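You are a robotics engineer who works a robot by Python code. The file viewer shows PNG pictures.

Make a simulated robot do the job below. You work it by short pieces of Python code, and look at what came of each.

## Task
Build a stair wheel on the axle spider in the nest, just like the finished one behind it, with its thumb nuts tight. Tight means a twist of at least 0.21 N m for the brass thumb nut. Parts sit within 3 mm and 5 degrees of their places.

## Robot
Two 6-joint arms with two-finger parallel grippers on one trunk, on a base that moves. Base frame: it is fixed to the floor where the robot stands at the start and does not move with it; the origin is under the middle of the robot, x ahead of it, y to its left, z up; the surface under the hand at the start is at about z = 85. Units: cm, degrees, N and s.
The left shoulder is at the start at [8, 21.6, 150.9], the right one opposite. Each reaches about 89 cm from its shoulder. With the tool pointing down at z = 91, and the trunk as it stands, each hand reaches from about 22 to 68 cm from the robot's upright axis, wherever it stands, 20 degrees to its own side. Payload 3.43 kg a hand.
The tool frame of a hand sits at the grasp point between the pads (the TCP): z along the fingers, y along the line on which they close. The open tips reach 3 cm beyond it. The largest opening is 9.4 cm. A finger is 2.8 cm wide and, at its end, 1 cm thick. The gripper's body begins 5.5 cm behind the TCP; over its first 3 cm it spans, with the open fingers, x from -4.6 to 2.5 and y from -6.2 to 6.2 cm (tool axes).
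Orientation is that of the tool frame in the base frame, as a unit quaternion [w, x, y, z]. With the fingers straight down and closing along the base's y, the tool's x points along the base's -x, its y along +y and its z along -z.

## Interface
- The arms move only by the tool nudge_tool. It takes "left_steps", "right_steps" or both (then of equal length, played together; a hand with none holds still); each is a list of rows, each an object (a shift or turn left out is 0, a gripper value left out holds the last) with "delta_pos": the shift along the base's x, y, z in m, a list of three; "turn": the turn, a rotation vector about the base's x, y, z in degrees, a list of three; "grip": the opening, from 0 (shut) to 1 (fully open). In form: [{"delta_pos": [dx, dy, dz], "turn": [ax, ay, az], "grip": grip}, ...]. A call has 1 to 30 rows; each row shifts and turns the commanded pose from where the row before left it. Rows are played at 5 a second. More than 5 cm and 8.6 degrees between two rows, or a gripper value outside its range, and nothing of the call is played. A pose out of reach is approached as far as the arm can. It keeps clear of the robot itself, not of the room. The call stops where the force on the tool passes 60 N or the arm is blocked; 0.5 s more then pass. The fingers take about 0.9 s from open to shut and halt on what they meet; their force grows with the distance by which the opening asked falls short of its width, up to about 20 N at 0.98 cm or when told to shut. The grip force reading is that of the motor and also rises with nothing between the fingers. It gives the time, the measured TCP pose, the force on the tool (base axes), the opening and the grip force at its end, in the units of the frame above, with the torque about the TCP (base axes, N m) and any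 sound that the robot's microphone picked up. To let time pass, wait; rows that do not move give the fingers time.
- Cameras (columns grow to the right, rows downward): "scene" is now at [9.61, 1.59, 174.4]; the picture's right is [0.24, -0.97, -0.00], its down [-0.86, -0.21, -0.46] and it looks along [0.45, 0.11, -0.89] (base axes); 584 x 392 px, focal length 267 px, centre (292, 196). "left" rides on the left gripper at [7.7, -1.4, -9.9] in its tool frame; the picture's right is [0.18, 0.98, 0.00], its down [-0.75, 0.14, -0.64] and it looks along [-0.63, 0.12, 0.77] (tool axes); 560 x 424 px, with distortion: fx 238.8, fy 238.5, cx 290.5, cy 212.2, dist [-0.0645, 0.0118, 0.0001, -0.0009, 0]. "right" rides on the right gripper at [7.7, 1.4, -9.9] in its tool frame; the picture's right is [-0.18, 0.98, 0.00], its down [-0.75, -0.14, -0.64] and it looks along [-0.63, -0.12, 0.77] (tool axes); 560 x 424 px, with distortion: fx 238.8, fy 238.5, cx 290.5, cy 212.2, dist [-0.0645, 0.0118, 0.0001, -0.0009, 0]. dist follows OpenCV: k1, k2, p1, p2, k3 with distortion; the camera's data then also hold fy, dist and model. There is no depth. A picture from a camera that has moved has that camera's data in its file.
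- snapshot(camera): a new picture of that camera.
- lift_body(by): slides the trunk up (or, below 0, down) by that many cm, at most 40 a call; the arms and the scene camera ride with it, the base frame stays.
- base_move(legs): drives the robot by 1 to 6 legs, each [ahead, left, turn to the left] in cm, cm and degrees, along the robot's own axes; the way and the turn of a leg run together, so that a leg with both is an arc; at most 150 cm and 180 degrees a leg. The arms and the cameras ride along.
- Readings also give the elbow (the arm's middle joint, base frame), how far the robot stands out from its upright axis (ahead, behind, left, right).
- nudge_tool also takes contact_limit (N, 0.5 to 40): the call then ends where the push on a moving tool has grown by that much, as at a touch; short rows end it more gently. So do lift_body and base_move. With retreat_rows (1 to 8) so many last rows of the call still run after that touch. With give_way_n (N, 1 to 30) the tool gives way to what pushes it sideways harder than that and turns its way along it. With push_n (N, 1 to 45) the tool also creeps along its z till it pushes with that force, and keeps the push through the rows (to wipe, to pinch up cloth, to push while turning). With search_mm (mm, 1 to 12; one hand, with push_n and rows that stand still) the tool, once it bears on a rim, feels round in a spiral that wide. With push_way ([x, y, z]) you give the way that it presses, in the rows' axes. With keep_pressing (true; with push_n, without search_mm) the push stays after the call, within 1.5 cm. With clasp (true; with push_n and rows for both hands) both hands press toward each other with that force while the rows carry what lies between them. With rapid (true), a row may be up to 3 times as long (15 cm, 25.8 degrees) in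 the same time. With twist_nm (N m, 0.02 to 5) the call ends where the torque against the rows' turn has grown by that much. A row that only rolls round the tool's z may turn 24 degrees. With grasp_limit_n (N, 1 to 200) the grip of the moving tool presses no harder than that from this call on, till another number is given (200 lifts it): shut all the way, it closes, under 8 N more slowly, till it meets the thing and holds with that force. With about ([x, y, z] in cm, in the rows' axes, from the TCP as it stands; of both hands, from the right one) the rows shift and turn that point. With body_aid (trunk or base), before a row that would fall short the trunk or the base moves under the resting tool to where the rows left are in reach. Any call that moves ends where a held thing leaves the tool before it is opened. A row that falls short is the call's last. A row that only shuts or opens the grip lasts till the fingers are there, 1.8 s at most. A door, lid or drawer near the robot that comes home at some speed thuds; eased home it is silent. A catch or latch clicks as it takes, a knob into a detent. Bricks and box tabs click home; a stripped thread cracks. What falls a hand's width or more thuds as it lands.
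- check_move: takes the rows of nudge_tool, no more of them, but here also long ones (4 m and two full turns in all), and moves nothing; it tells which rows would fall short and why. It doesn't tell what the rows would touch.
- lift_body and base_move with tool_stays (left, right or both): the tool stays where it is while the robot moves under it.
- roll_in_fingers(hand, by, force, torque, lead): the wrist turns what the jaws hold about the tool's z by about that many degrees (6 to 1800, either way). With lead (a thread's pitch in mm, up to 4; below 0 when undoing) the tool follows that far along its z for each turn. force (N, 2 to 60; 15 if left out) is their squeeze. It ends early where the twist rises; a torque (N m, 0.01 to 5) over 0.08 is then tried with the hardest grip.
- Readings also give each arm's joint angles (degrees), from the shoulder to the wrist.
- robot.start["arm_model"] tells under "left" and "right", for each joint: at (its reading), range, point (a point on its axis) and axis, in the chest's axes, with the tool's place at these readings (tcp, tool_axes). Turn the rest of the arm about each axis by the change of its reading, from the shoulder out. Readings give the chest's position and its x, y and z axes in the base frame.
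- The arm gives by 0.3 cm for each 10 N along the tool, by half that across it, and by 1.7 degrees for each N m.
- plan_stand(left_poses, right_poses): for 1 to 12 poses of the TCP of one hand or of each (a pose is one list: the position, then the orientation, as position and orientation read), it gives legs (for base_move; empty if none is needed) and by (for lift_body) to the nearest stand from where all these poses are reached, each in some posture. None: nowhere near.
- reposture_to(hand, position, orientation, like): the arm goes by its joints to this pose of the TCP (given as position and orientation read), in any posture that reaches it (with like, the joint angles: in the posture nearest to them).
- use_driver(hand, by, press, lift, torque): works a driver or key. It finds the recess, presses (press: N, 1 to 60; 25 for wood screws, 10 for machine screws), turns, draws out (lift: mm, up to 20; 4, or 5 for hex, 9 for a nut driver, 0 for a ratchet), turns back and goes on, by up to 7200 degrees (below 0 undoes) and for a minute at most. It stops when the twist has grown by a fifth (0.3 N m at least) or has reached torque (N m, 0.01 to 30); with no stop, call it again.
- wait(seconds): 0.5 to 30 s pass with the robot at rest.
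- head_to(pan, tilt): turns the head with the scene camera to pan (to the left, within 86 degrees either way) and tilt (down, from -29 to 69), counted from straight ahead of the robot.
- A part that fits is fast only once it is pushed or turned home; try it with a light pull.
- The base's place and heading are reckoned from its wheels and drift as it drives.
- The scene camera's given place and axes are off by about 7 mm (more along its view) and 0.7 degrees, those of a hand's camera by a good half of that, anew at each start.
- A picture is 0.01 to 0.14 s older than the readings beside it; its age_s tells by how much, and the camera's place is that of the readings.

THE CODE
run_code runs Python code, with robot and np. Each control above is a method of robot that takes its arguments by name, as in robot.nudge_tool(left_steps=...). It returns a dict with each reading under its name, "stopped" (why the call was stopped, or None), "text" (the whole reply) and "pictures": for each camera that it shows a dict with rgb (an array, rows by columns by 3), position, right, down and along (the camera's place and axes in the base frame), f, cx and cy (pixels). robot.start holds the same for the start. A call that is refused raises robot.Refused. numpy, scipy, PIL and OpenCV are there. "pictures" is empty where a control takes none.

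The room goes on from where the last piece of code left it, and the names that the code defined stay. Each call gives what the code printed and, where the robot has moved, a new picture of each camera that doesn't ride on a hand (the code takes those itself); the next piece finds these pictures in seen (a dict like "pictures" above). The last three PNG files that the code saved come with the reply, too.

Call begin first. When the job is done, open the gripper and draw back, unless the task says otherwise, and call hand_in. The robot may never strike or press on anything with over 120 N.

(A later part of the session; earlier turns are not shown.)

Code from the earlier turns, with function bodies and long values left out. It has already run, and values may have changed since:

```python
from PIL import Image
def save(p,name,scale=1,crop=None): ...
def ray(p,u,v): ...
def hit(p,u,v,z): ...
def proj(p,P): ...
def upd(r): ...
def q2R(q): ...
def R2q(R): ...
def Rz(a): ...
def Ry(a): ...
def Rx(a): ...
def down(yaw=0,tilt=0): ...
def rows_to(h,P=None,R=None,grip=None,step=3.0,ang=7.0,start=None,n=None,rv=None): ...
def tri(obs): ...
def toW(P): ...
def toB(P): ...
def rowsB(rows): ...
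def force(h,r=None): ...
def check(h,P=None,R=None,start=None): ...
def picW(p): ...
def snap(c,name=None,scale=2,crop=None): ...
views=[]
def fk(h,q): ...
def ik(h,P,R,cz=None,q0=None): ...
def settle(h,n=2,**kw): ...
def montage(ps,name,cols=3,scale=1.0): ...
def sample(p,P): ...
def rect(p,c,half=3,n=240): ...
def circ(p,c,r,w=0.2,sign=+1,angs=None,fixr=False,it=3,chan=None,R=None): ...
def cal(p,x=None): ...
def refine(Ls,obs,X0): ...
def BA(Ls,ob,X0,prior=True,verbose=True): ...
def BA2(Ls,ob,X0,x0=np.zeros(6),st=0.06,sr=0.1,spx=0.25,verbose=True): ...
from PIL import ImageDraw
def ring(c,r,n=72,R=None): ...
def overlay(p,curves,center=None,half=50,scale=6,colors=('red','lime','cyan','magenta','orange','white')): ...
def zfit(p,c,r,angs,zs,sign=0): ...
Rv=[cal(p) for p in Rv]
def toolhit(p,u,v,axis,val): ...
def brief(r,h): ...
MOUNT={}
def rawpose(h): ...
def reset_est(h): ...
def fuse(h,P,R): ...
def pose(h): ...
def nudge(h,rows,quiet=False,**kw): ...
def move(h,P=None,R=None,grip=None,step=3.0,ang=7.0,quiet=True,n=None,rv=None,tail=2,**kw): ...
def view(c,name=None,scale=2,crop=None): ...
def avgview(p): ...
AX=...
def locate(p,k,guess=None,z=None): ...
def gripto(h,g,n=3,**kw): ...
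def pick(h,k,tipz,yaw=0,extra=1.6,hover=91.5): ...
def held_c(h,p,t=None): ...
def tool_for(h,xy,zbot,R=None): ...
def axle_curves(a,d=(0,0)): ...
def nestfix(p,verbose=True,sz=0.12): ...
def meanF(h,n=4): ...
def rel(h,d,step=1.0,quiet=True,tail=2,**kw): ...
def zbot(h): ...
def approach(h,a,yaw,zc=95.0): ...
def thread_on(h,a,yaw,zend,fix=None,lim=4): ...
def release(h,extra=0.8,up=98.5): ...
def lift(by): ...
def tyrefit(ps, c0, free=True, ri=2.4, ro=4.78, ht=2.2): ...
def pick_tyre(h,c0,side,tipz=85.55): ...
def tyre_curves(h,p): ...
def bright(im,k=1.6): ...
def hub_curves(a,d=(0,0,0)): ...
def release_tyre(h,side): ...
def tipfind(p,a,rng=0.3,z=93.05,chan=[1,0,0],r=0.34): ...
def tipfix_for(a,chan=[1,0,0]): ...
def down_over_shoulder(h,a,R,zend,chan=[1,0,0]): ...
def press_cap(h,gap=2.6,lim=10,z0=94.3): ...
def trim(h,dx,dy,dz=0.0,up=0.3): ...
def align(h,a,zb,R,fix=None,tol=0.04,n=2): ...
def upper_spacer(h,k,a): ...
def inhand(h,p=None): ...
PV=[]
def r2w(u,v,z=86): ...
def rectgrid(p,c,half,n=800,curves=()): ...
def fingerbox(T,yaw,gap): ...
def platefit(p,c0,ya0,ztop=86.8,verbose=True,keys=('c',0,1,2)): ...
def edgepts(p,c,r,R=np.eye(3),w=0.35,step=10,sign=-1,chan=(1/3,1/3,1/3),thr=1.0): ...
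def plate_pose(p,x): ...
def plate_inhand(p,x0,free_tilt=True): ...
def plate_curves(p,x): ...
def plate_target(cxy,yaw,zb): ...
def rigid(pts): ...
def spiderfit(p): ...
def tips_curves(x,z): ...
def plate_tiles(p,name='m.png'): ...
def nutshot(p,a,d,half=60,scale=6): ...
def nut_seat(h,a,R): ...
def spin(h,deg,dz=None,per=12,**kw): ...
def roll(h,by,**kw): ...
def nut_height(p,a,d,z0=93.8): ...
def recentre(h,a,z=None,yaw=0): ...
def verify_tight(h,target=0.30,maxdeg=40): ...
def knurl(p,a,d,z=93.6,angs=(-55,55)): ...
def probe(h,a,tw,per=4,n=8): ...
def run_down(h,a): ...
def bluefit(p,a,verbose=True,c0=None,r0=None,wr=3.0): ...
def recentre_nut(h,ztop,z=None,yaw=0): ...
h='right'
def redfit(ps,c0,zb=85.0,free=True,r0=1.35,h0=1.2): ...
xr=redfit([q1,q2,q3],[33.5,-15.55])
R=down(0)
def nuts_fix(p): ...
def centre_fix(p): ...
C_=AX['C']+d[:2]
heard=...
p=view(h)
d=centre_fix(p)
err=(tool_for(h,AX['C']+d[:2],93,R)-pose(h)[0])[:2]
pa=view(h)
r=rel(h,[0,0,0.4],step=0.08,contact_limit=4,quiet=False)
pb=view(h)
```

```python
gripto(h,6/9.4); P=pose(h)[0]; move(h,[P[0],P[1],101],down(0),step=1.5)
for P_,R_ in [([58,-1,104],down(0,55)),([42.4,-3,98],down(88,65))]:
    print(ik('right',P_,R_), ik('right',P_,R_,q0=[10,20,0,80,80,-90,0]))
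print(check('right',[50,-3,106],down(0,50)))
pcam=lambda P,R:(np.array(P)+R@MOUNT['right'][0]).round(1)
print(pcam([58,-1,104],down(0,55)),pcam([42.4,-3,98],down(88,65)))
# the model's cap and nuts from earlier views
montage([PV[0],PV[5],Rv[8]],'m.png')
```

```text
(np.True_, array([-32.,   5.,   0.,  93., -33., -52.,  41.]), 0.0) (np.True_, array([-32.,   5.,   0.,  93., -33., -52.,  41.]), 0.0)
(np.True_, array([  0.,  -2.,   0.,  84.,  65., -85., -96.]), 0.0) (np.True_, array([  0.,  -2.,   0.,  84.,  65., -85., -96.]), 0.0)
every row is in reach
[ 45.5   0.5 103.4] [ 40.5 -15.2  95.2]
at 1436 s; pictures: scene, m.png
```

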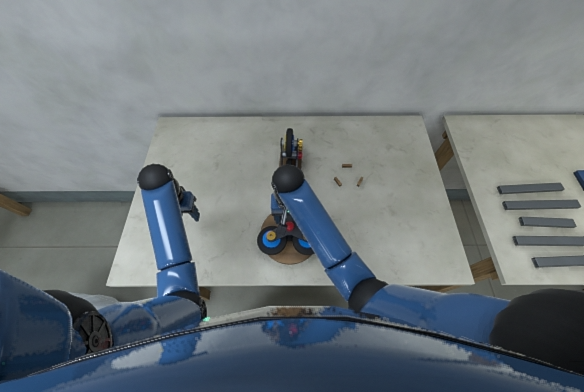

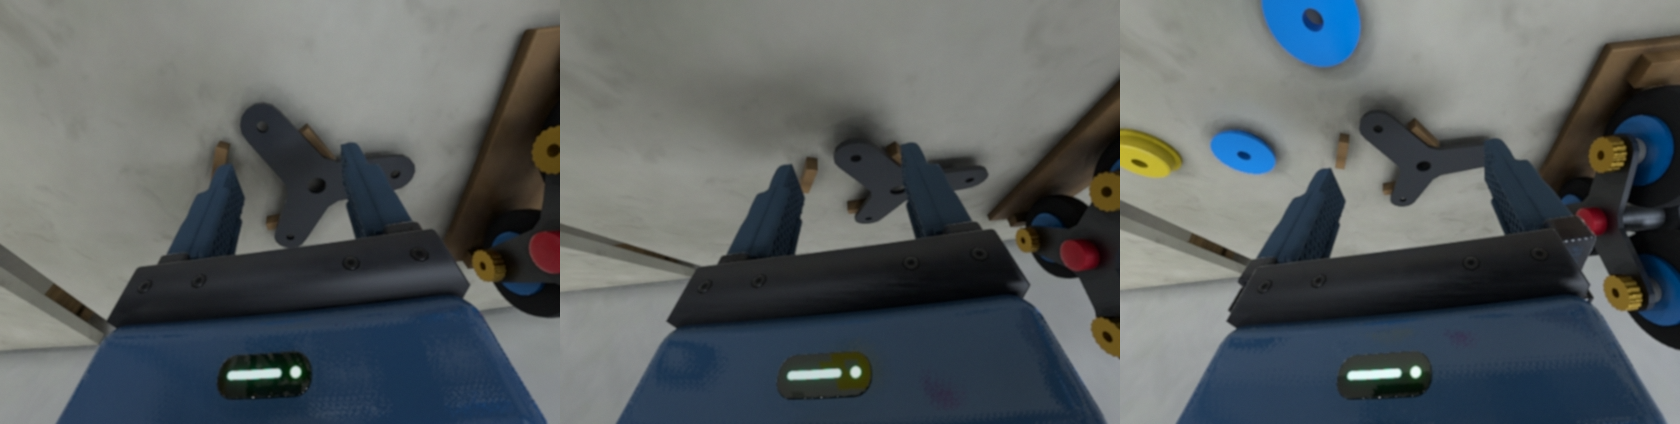

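```python
move(h,[42,-14,102],down(30,20),grip=1.0)
move(h,[43.5,-8,102],down(88,72))
print(pcam([44,-4,97.8],down(88,72)))
r=move(h,[44,-4,97.8],down(88,72),step=1,contact_limit=4,tail=4,quiet=False)
pv=view(h); 
Image.fromarray(pv['rgb']).rotate(180).resize((1120,848),Image.BICUBIC).save('l.png')
cc=np.array([42.42,1.93])
im=overlay(pv,[ring(np.r_[cc,92.22],1.39,48),ring(np.r_[cc,94.04],0.05,8)],center=np.r_[cc,93],half=40,scale=12).rotate(180); bright(im,1.4).save('l2.png')
```

```text
[ 42.1 -15.8  93.5]
right t=1443.5 pos [44.09 -4.01 97.87] z [0.029 0.95 ] yaw 88.2 F [ 0.2  0.9 -0.1] T [ 0.02 -0.    0.01] gap 9.4 gf 0.0
at 1444 s; pictures: scene, l.png, l2.png
```

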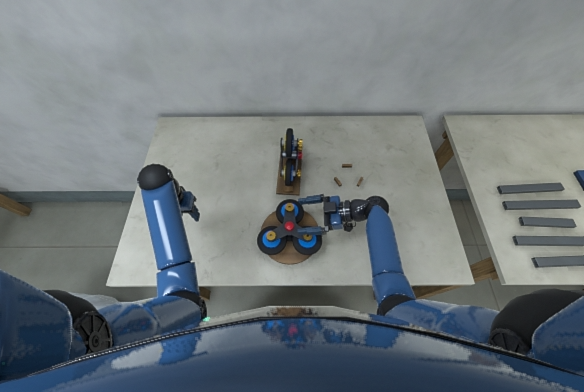

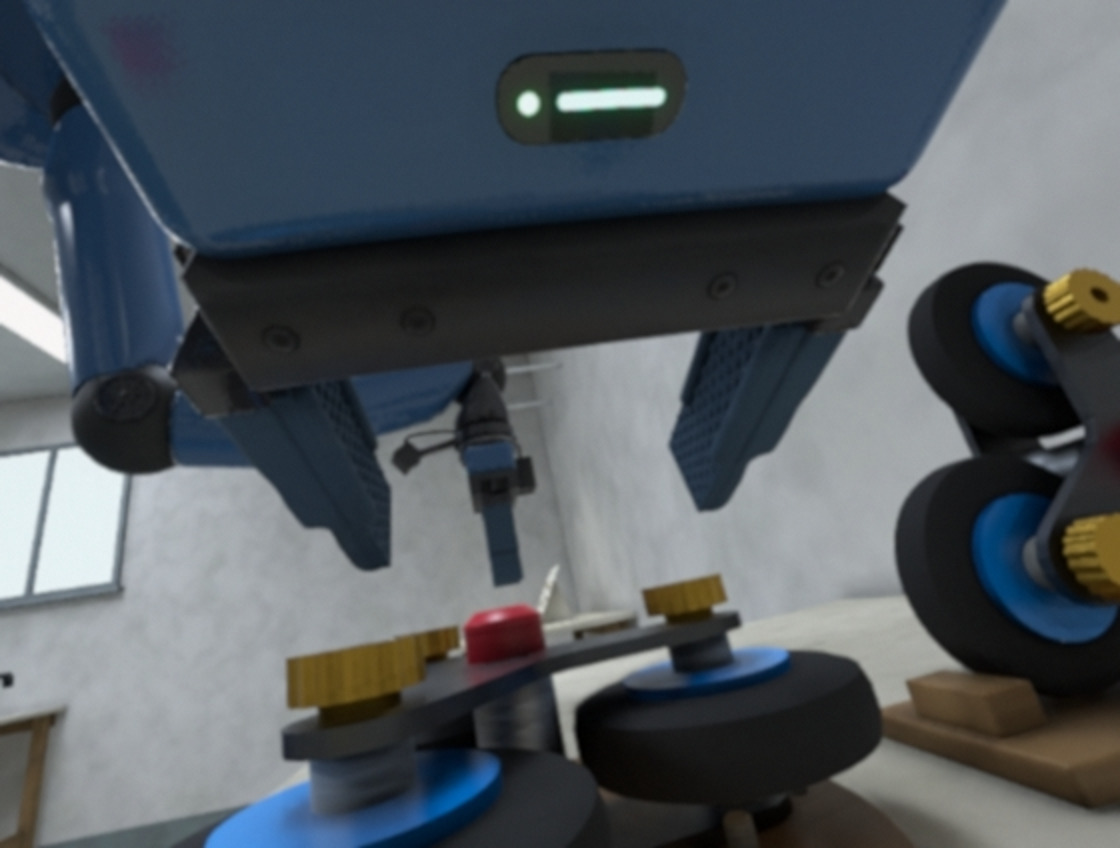

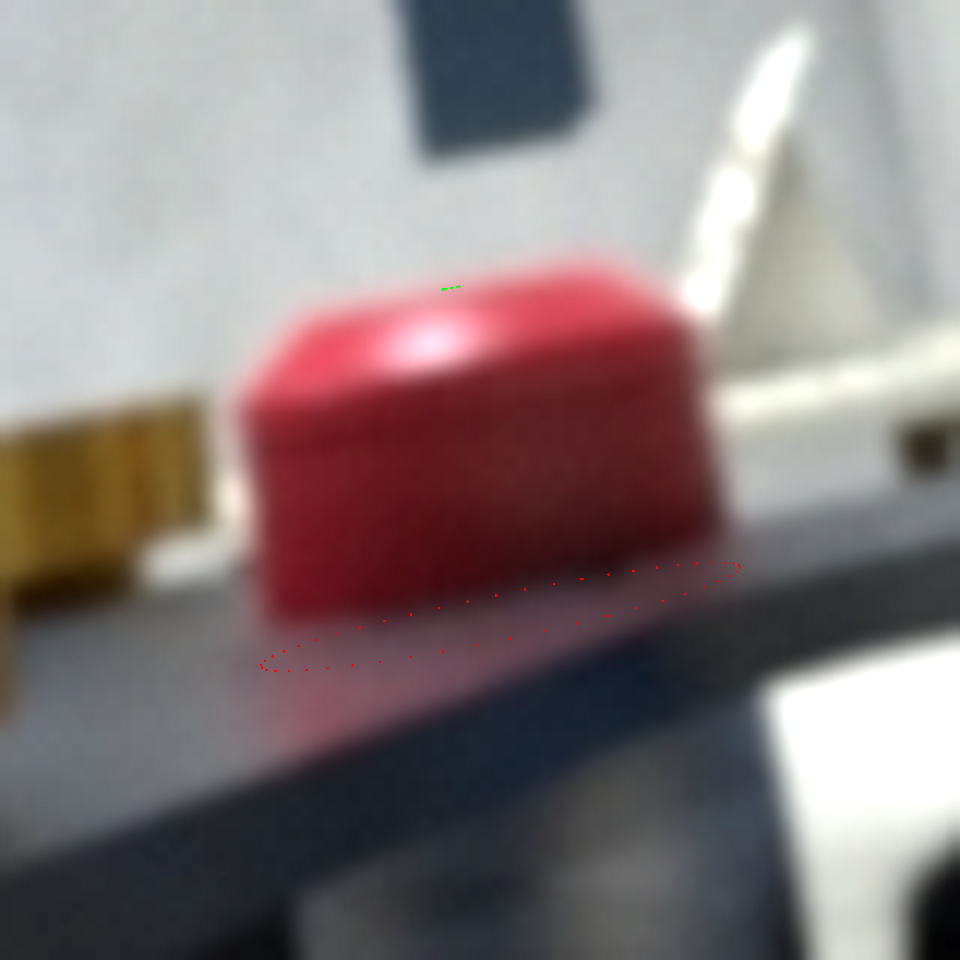

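```python
def side(p,c,az,half_w=9,z0=89.5,z1=94.6,res=90):
    u=np.array([np.sin(np.radians(az)),-np.cos(np.radians(az)),0])
    s=np.linspace(-half_w,half_w,int(2*half_w*res)); z=np.linspace(z1,z0,int((z1-z0)*res))
    P=np.array([c[0],c[1],0])+s[None,:,None]*u+z[:,None,None]*np.array([0,0,1])
    im=bright(Image.fromarray(sample(p,P).clip(0,255).astype(np.uint8)),1.4); d=ImageDraw.Draw(im)
    for zz in np.arange(90,94.6,0.5):
        y=(z1-zz)*res; d.line([(0,y),(12,y)],fill='lime'); d.text((14,y-5),'%.1f'%zz,fill='lime')
    return im
a=side(pv,cc,90,3,res=110); b=side(pv,AX['AF']+[0.05,0.05],68,3,res=110); c_=side(pv,AX['AR'],105,3,res=110)
montage([a,b,c_],'m.png')
# model, from the early left view
im=Image.fromarray(views[0]['rgb']) if False else None
```

```text
at 1444 s; pictures: m.png
```

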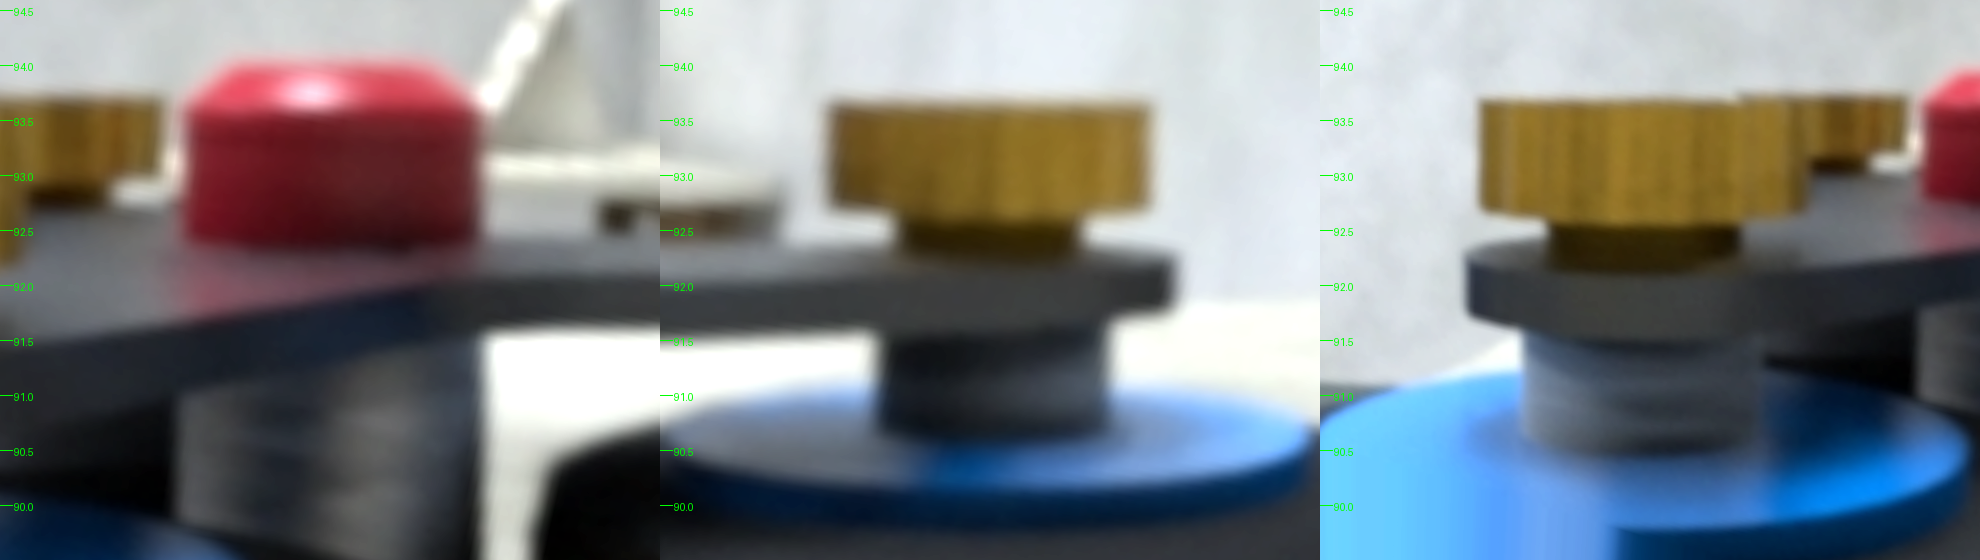

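```python
move(h,[43.5,-12,103],down(88,72),step=1.5)
move(h,[48,-16,103],down(20,45),grip=0.3)
Rm_=down(-30,45); print(pcam([58,-8.2,99.5],Rm_),ik('right',[58,-8.2,99.5],Rm_,q0=[-20,10,0,90,-50,-60,40]))
move(h,[53,-9.5,102.5],Rm_)
r=move(h,[57.5,-8.2,100],Rm_,step=1,contact_limit=4,tail=4,quiet=False)
pm=view(h)
Image.fromarray(pm['rgb']).rotate(180).resize((1120,848),Image.BICUBIC).save('l.png')
ob=[(PV[5],469,241),(PV[0],486,266),(Rv[8],488,156),(PV[5],547,192),(Rv[8],497,294),(PV[5],546,338)]
print(tri([ob[0],ob[1]]),tri([ob[2],ob[3]]),tri([ob[4],ob[5]]))
```

```text
[ 47.9  -0.7 101.1] (np.True_, array([-29.,  12.,   0.,  82., -40., -71.,  65.]), 0.0)
right t=1453.7 pos [57.48 -8.28 99.92] z [ 0.613 -0.35 ] yaw -29.8 F [ 0.5 -0.9  0.8] T [ 0.03 -0.02  0.  ] gap 2.8 gf 0.0 
(array([75.89163067, -2.53410377, 91.33448232]), [0.18, 0.18]) (array([65.61098269, -0.54824741, 90.57806   ]), [0.13, 0.13]) (array([ 70.93536256,  -1.98263427, 101.56288617]), [0.08, 0.08])
at 1454 s; pictures: scene, l.png
```

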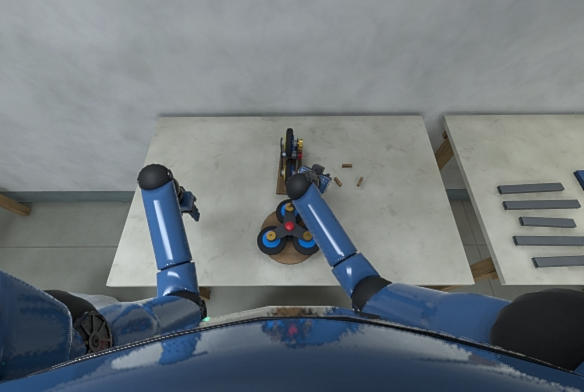

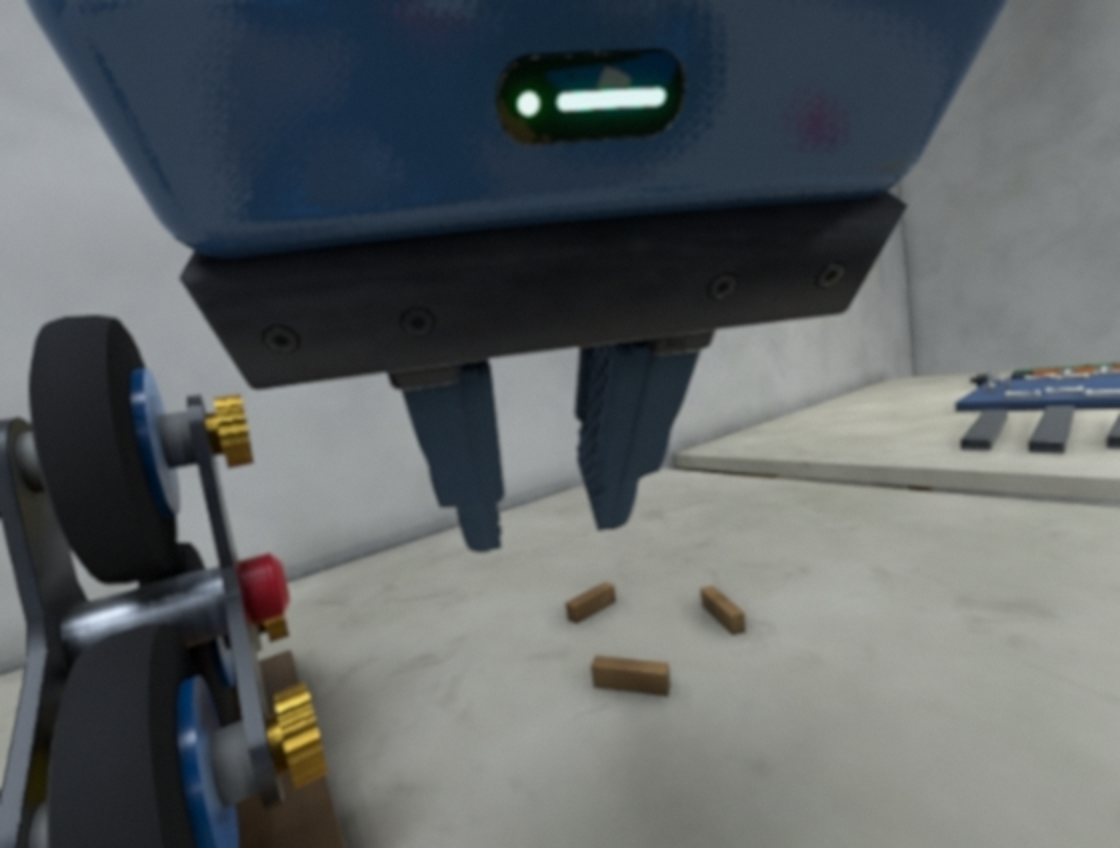

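```python
res=110; ys=np.linspace(1.0,-3.6,int(4.6*res)); zs=np.linspace(92.3,104,int(11.7*res))
P=np.stack([np.full((len(ys),len(zs)),70.6),ys[::-1,None]+0*zs[None,:],zs[None,:]+0*ys[:,None]],-1)
im=bright(Image.fromarray(sample(pm,P).clip(0,255).astype(np.uint8)),1.4); d=ImageDraw.Draw(im)
for yy in np.arange(-3.5,1.0,0.25):
    v=(yy+3.6)*res; d.line([(0,v),(10,v)],fill='lime'); d.line([(600,v),(640,v)],fill='lime'); d.text((12,v-5),'%.2f'%yy,fill='lime')
im.save('m.png')
```

```text
at 1454 s; pictures: m.png
```

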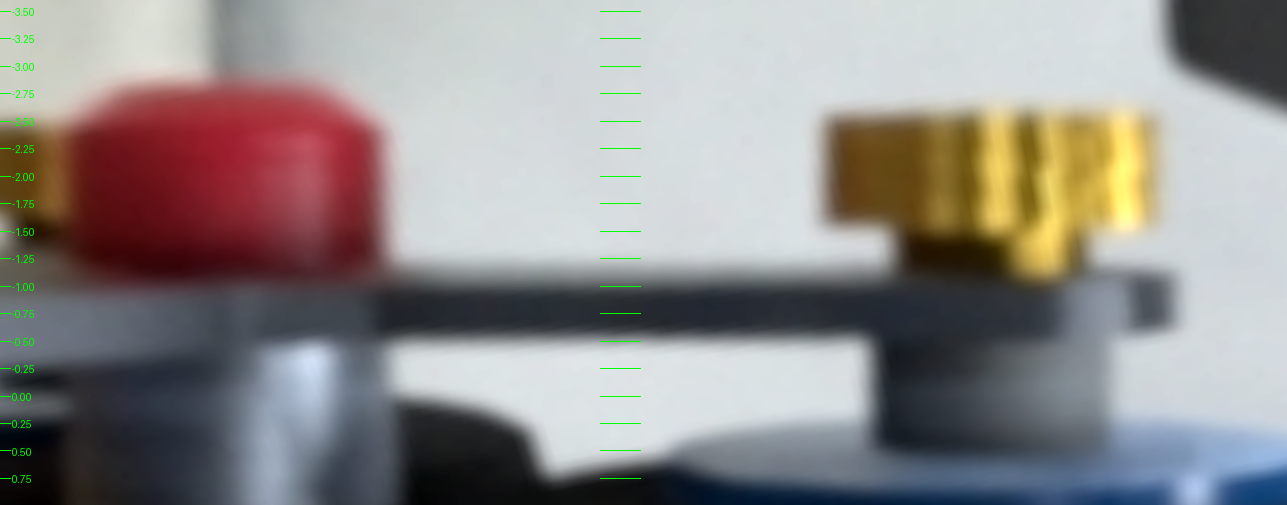

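```python
move(h,[51,-10,103],Rm_,step=1.5)
move(h,[44,-4,102],down(0),grip=0)
move(h,[42.42,1.95,97.7],down(0),step=1.5,tail=3)
r=rel(h,[0,0,-2.0],step=0.1,contact_limit=30,quiet=False); print('tips at',pose(h)[0][2]-3, r.get('heard'))
r=settle(h,3); print(r.get('heard'))
move(h,[42.42,1.95,100],step=1.5)
move(h,[42,-1,101],down(0),grip=1.0,tail=4); pf=view(h); save(pf,'l.png',2)
```

```text
right t=1464.1 pos [42.53  2.02 97.01] z [0.007 0.005] yaw 0.2 F [3.9 0.1 2.3] T [-0.   -0.02  0.02] gap 0.0 gf 15.2 STOP:stopped in row 20 (right hand): the force on the tool changed by as much as was asked; the
tips at 94.01 None
None
at 1467 s; pictures: scene, l.png
```

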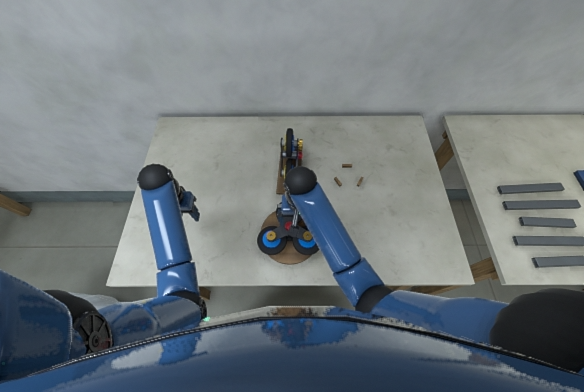

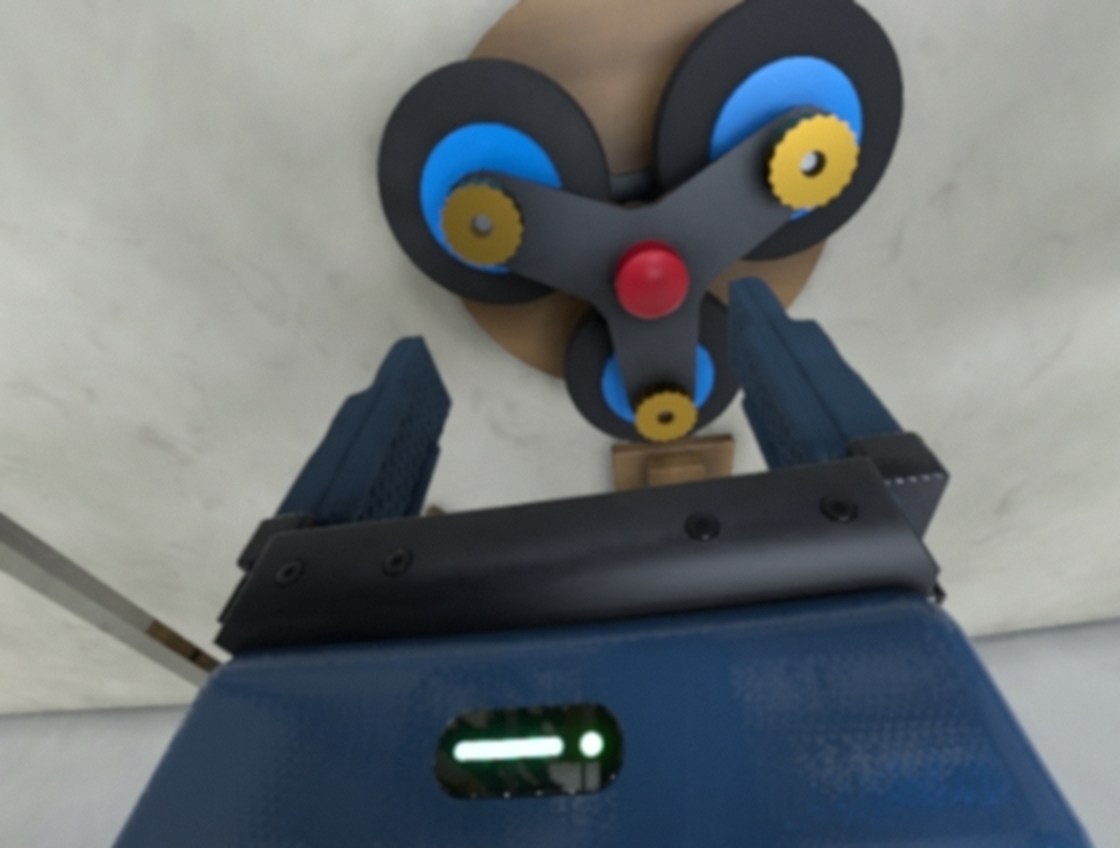

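```python
for h,a,park in (('right','AR',[40,-34,101]),('left','AL',[42,36,101])):
    move(h,[AX[a][0],AX[a][1],99.5],down(0),grip=4.4/9.4)
    r=move(h,[AX[a][0],AX[a][1],95.7],down(0),step=0.8,contact_limit=4); assert not r['stopped']
    p,d=recentre(h,a,z=95.68); k0=knurl(p,a,d)[0][18]
    r=roll(h,60,force=20,torque=0.3,lead=1.25)
    p,d=recentre(h,a,z=95.68); print(a,'knurl',k0,knurl(p,a,d)[0][18])
    P=pose(h)[0]; move(h,[P[0],P[1],100],down(0),step=1.5); move(h,park,down(0),grip=1.0,tail=4)
pz=snap('scene','s.png',4,(130,105,470,300))
```

```text
blue AR [ 0.01  -0.154] r 2.915 n 56 res 0.012
nut top (np.float64(93.62), 0.02, np.float64(0.4), 0.011)
err [-0.02 -0.16]
right t=1484.8 pos [39.04 -4.03 95.6 ] z [-0.    -0.002] yaw -20.8 F [-0.2  0.  -0.4] T [-0.02 -0.01 -0.02] gap 4.57 gf 0.0 STOP:the twist at the wrist rose to the torque asked for
   >> {'fingers rolled': 17.0, 'strokes': 2}
   the twist at the wrist rose to the torque asked for
blue AR [-0.009 -0.114] r 2.912 n 59 res 0.008
nut top (np.float64(93.59), 0.01, np.float64(0.4), 0.008)
err [-0.05 -0.04]
AR knurl (3.15, -3.5) (3.16, -4.4)
blue AL [0.112 0.007] r 2.916 n 63 res 0.016
nut top (np.float64(93.67), 0.07, np.float64(0.42), 0.006)
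err [0.08 0.06]
left t=1509.9 pos [39.18  7.69 95.49] z [-0.006 -0.   ] yaw -8.9 F [-0.1 -0.2 -0.4] T [-0.01  0.01 -0.03] gap 4.44 gf 0.1 STOP:the twist at the wrist rose to the torque asked for
   >> {'fingers rolled': 2.0, 'strokes': 2}
   the twist at the wrist rose to the torque asked for
blue AL [0.122 0.043] r 2.916 n 64 res 0.017
nut top (np.float64(93.69), 0.07, np.float64(0.42), 0.006)
err [-0.08  0.12]
AL knurl (4.01, -0.8) (4.26, -4.0)
at 1517 s; pictures: scene, s.png
```

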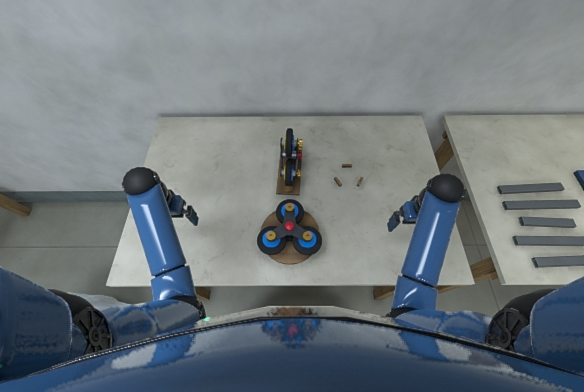

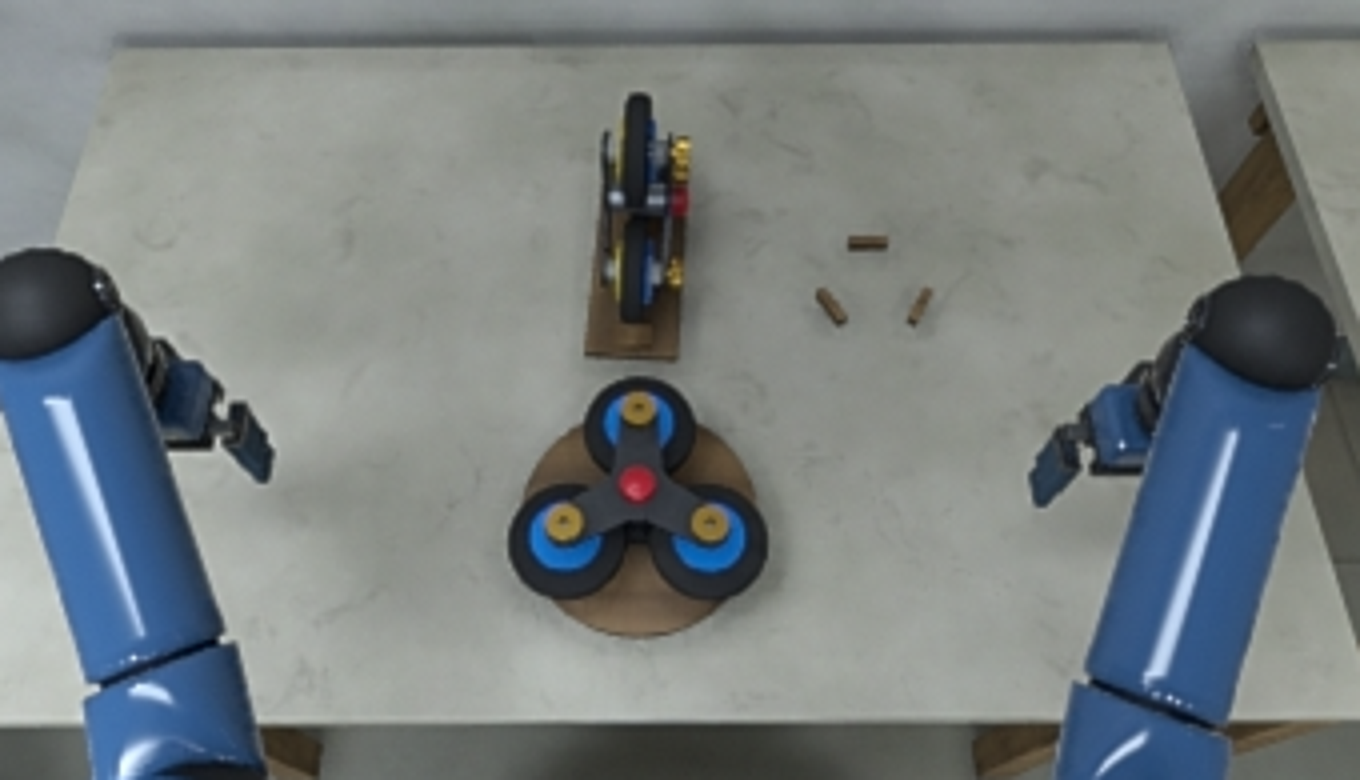

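Request:
hand_in()

```text
Handed in.
```

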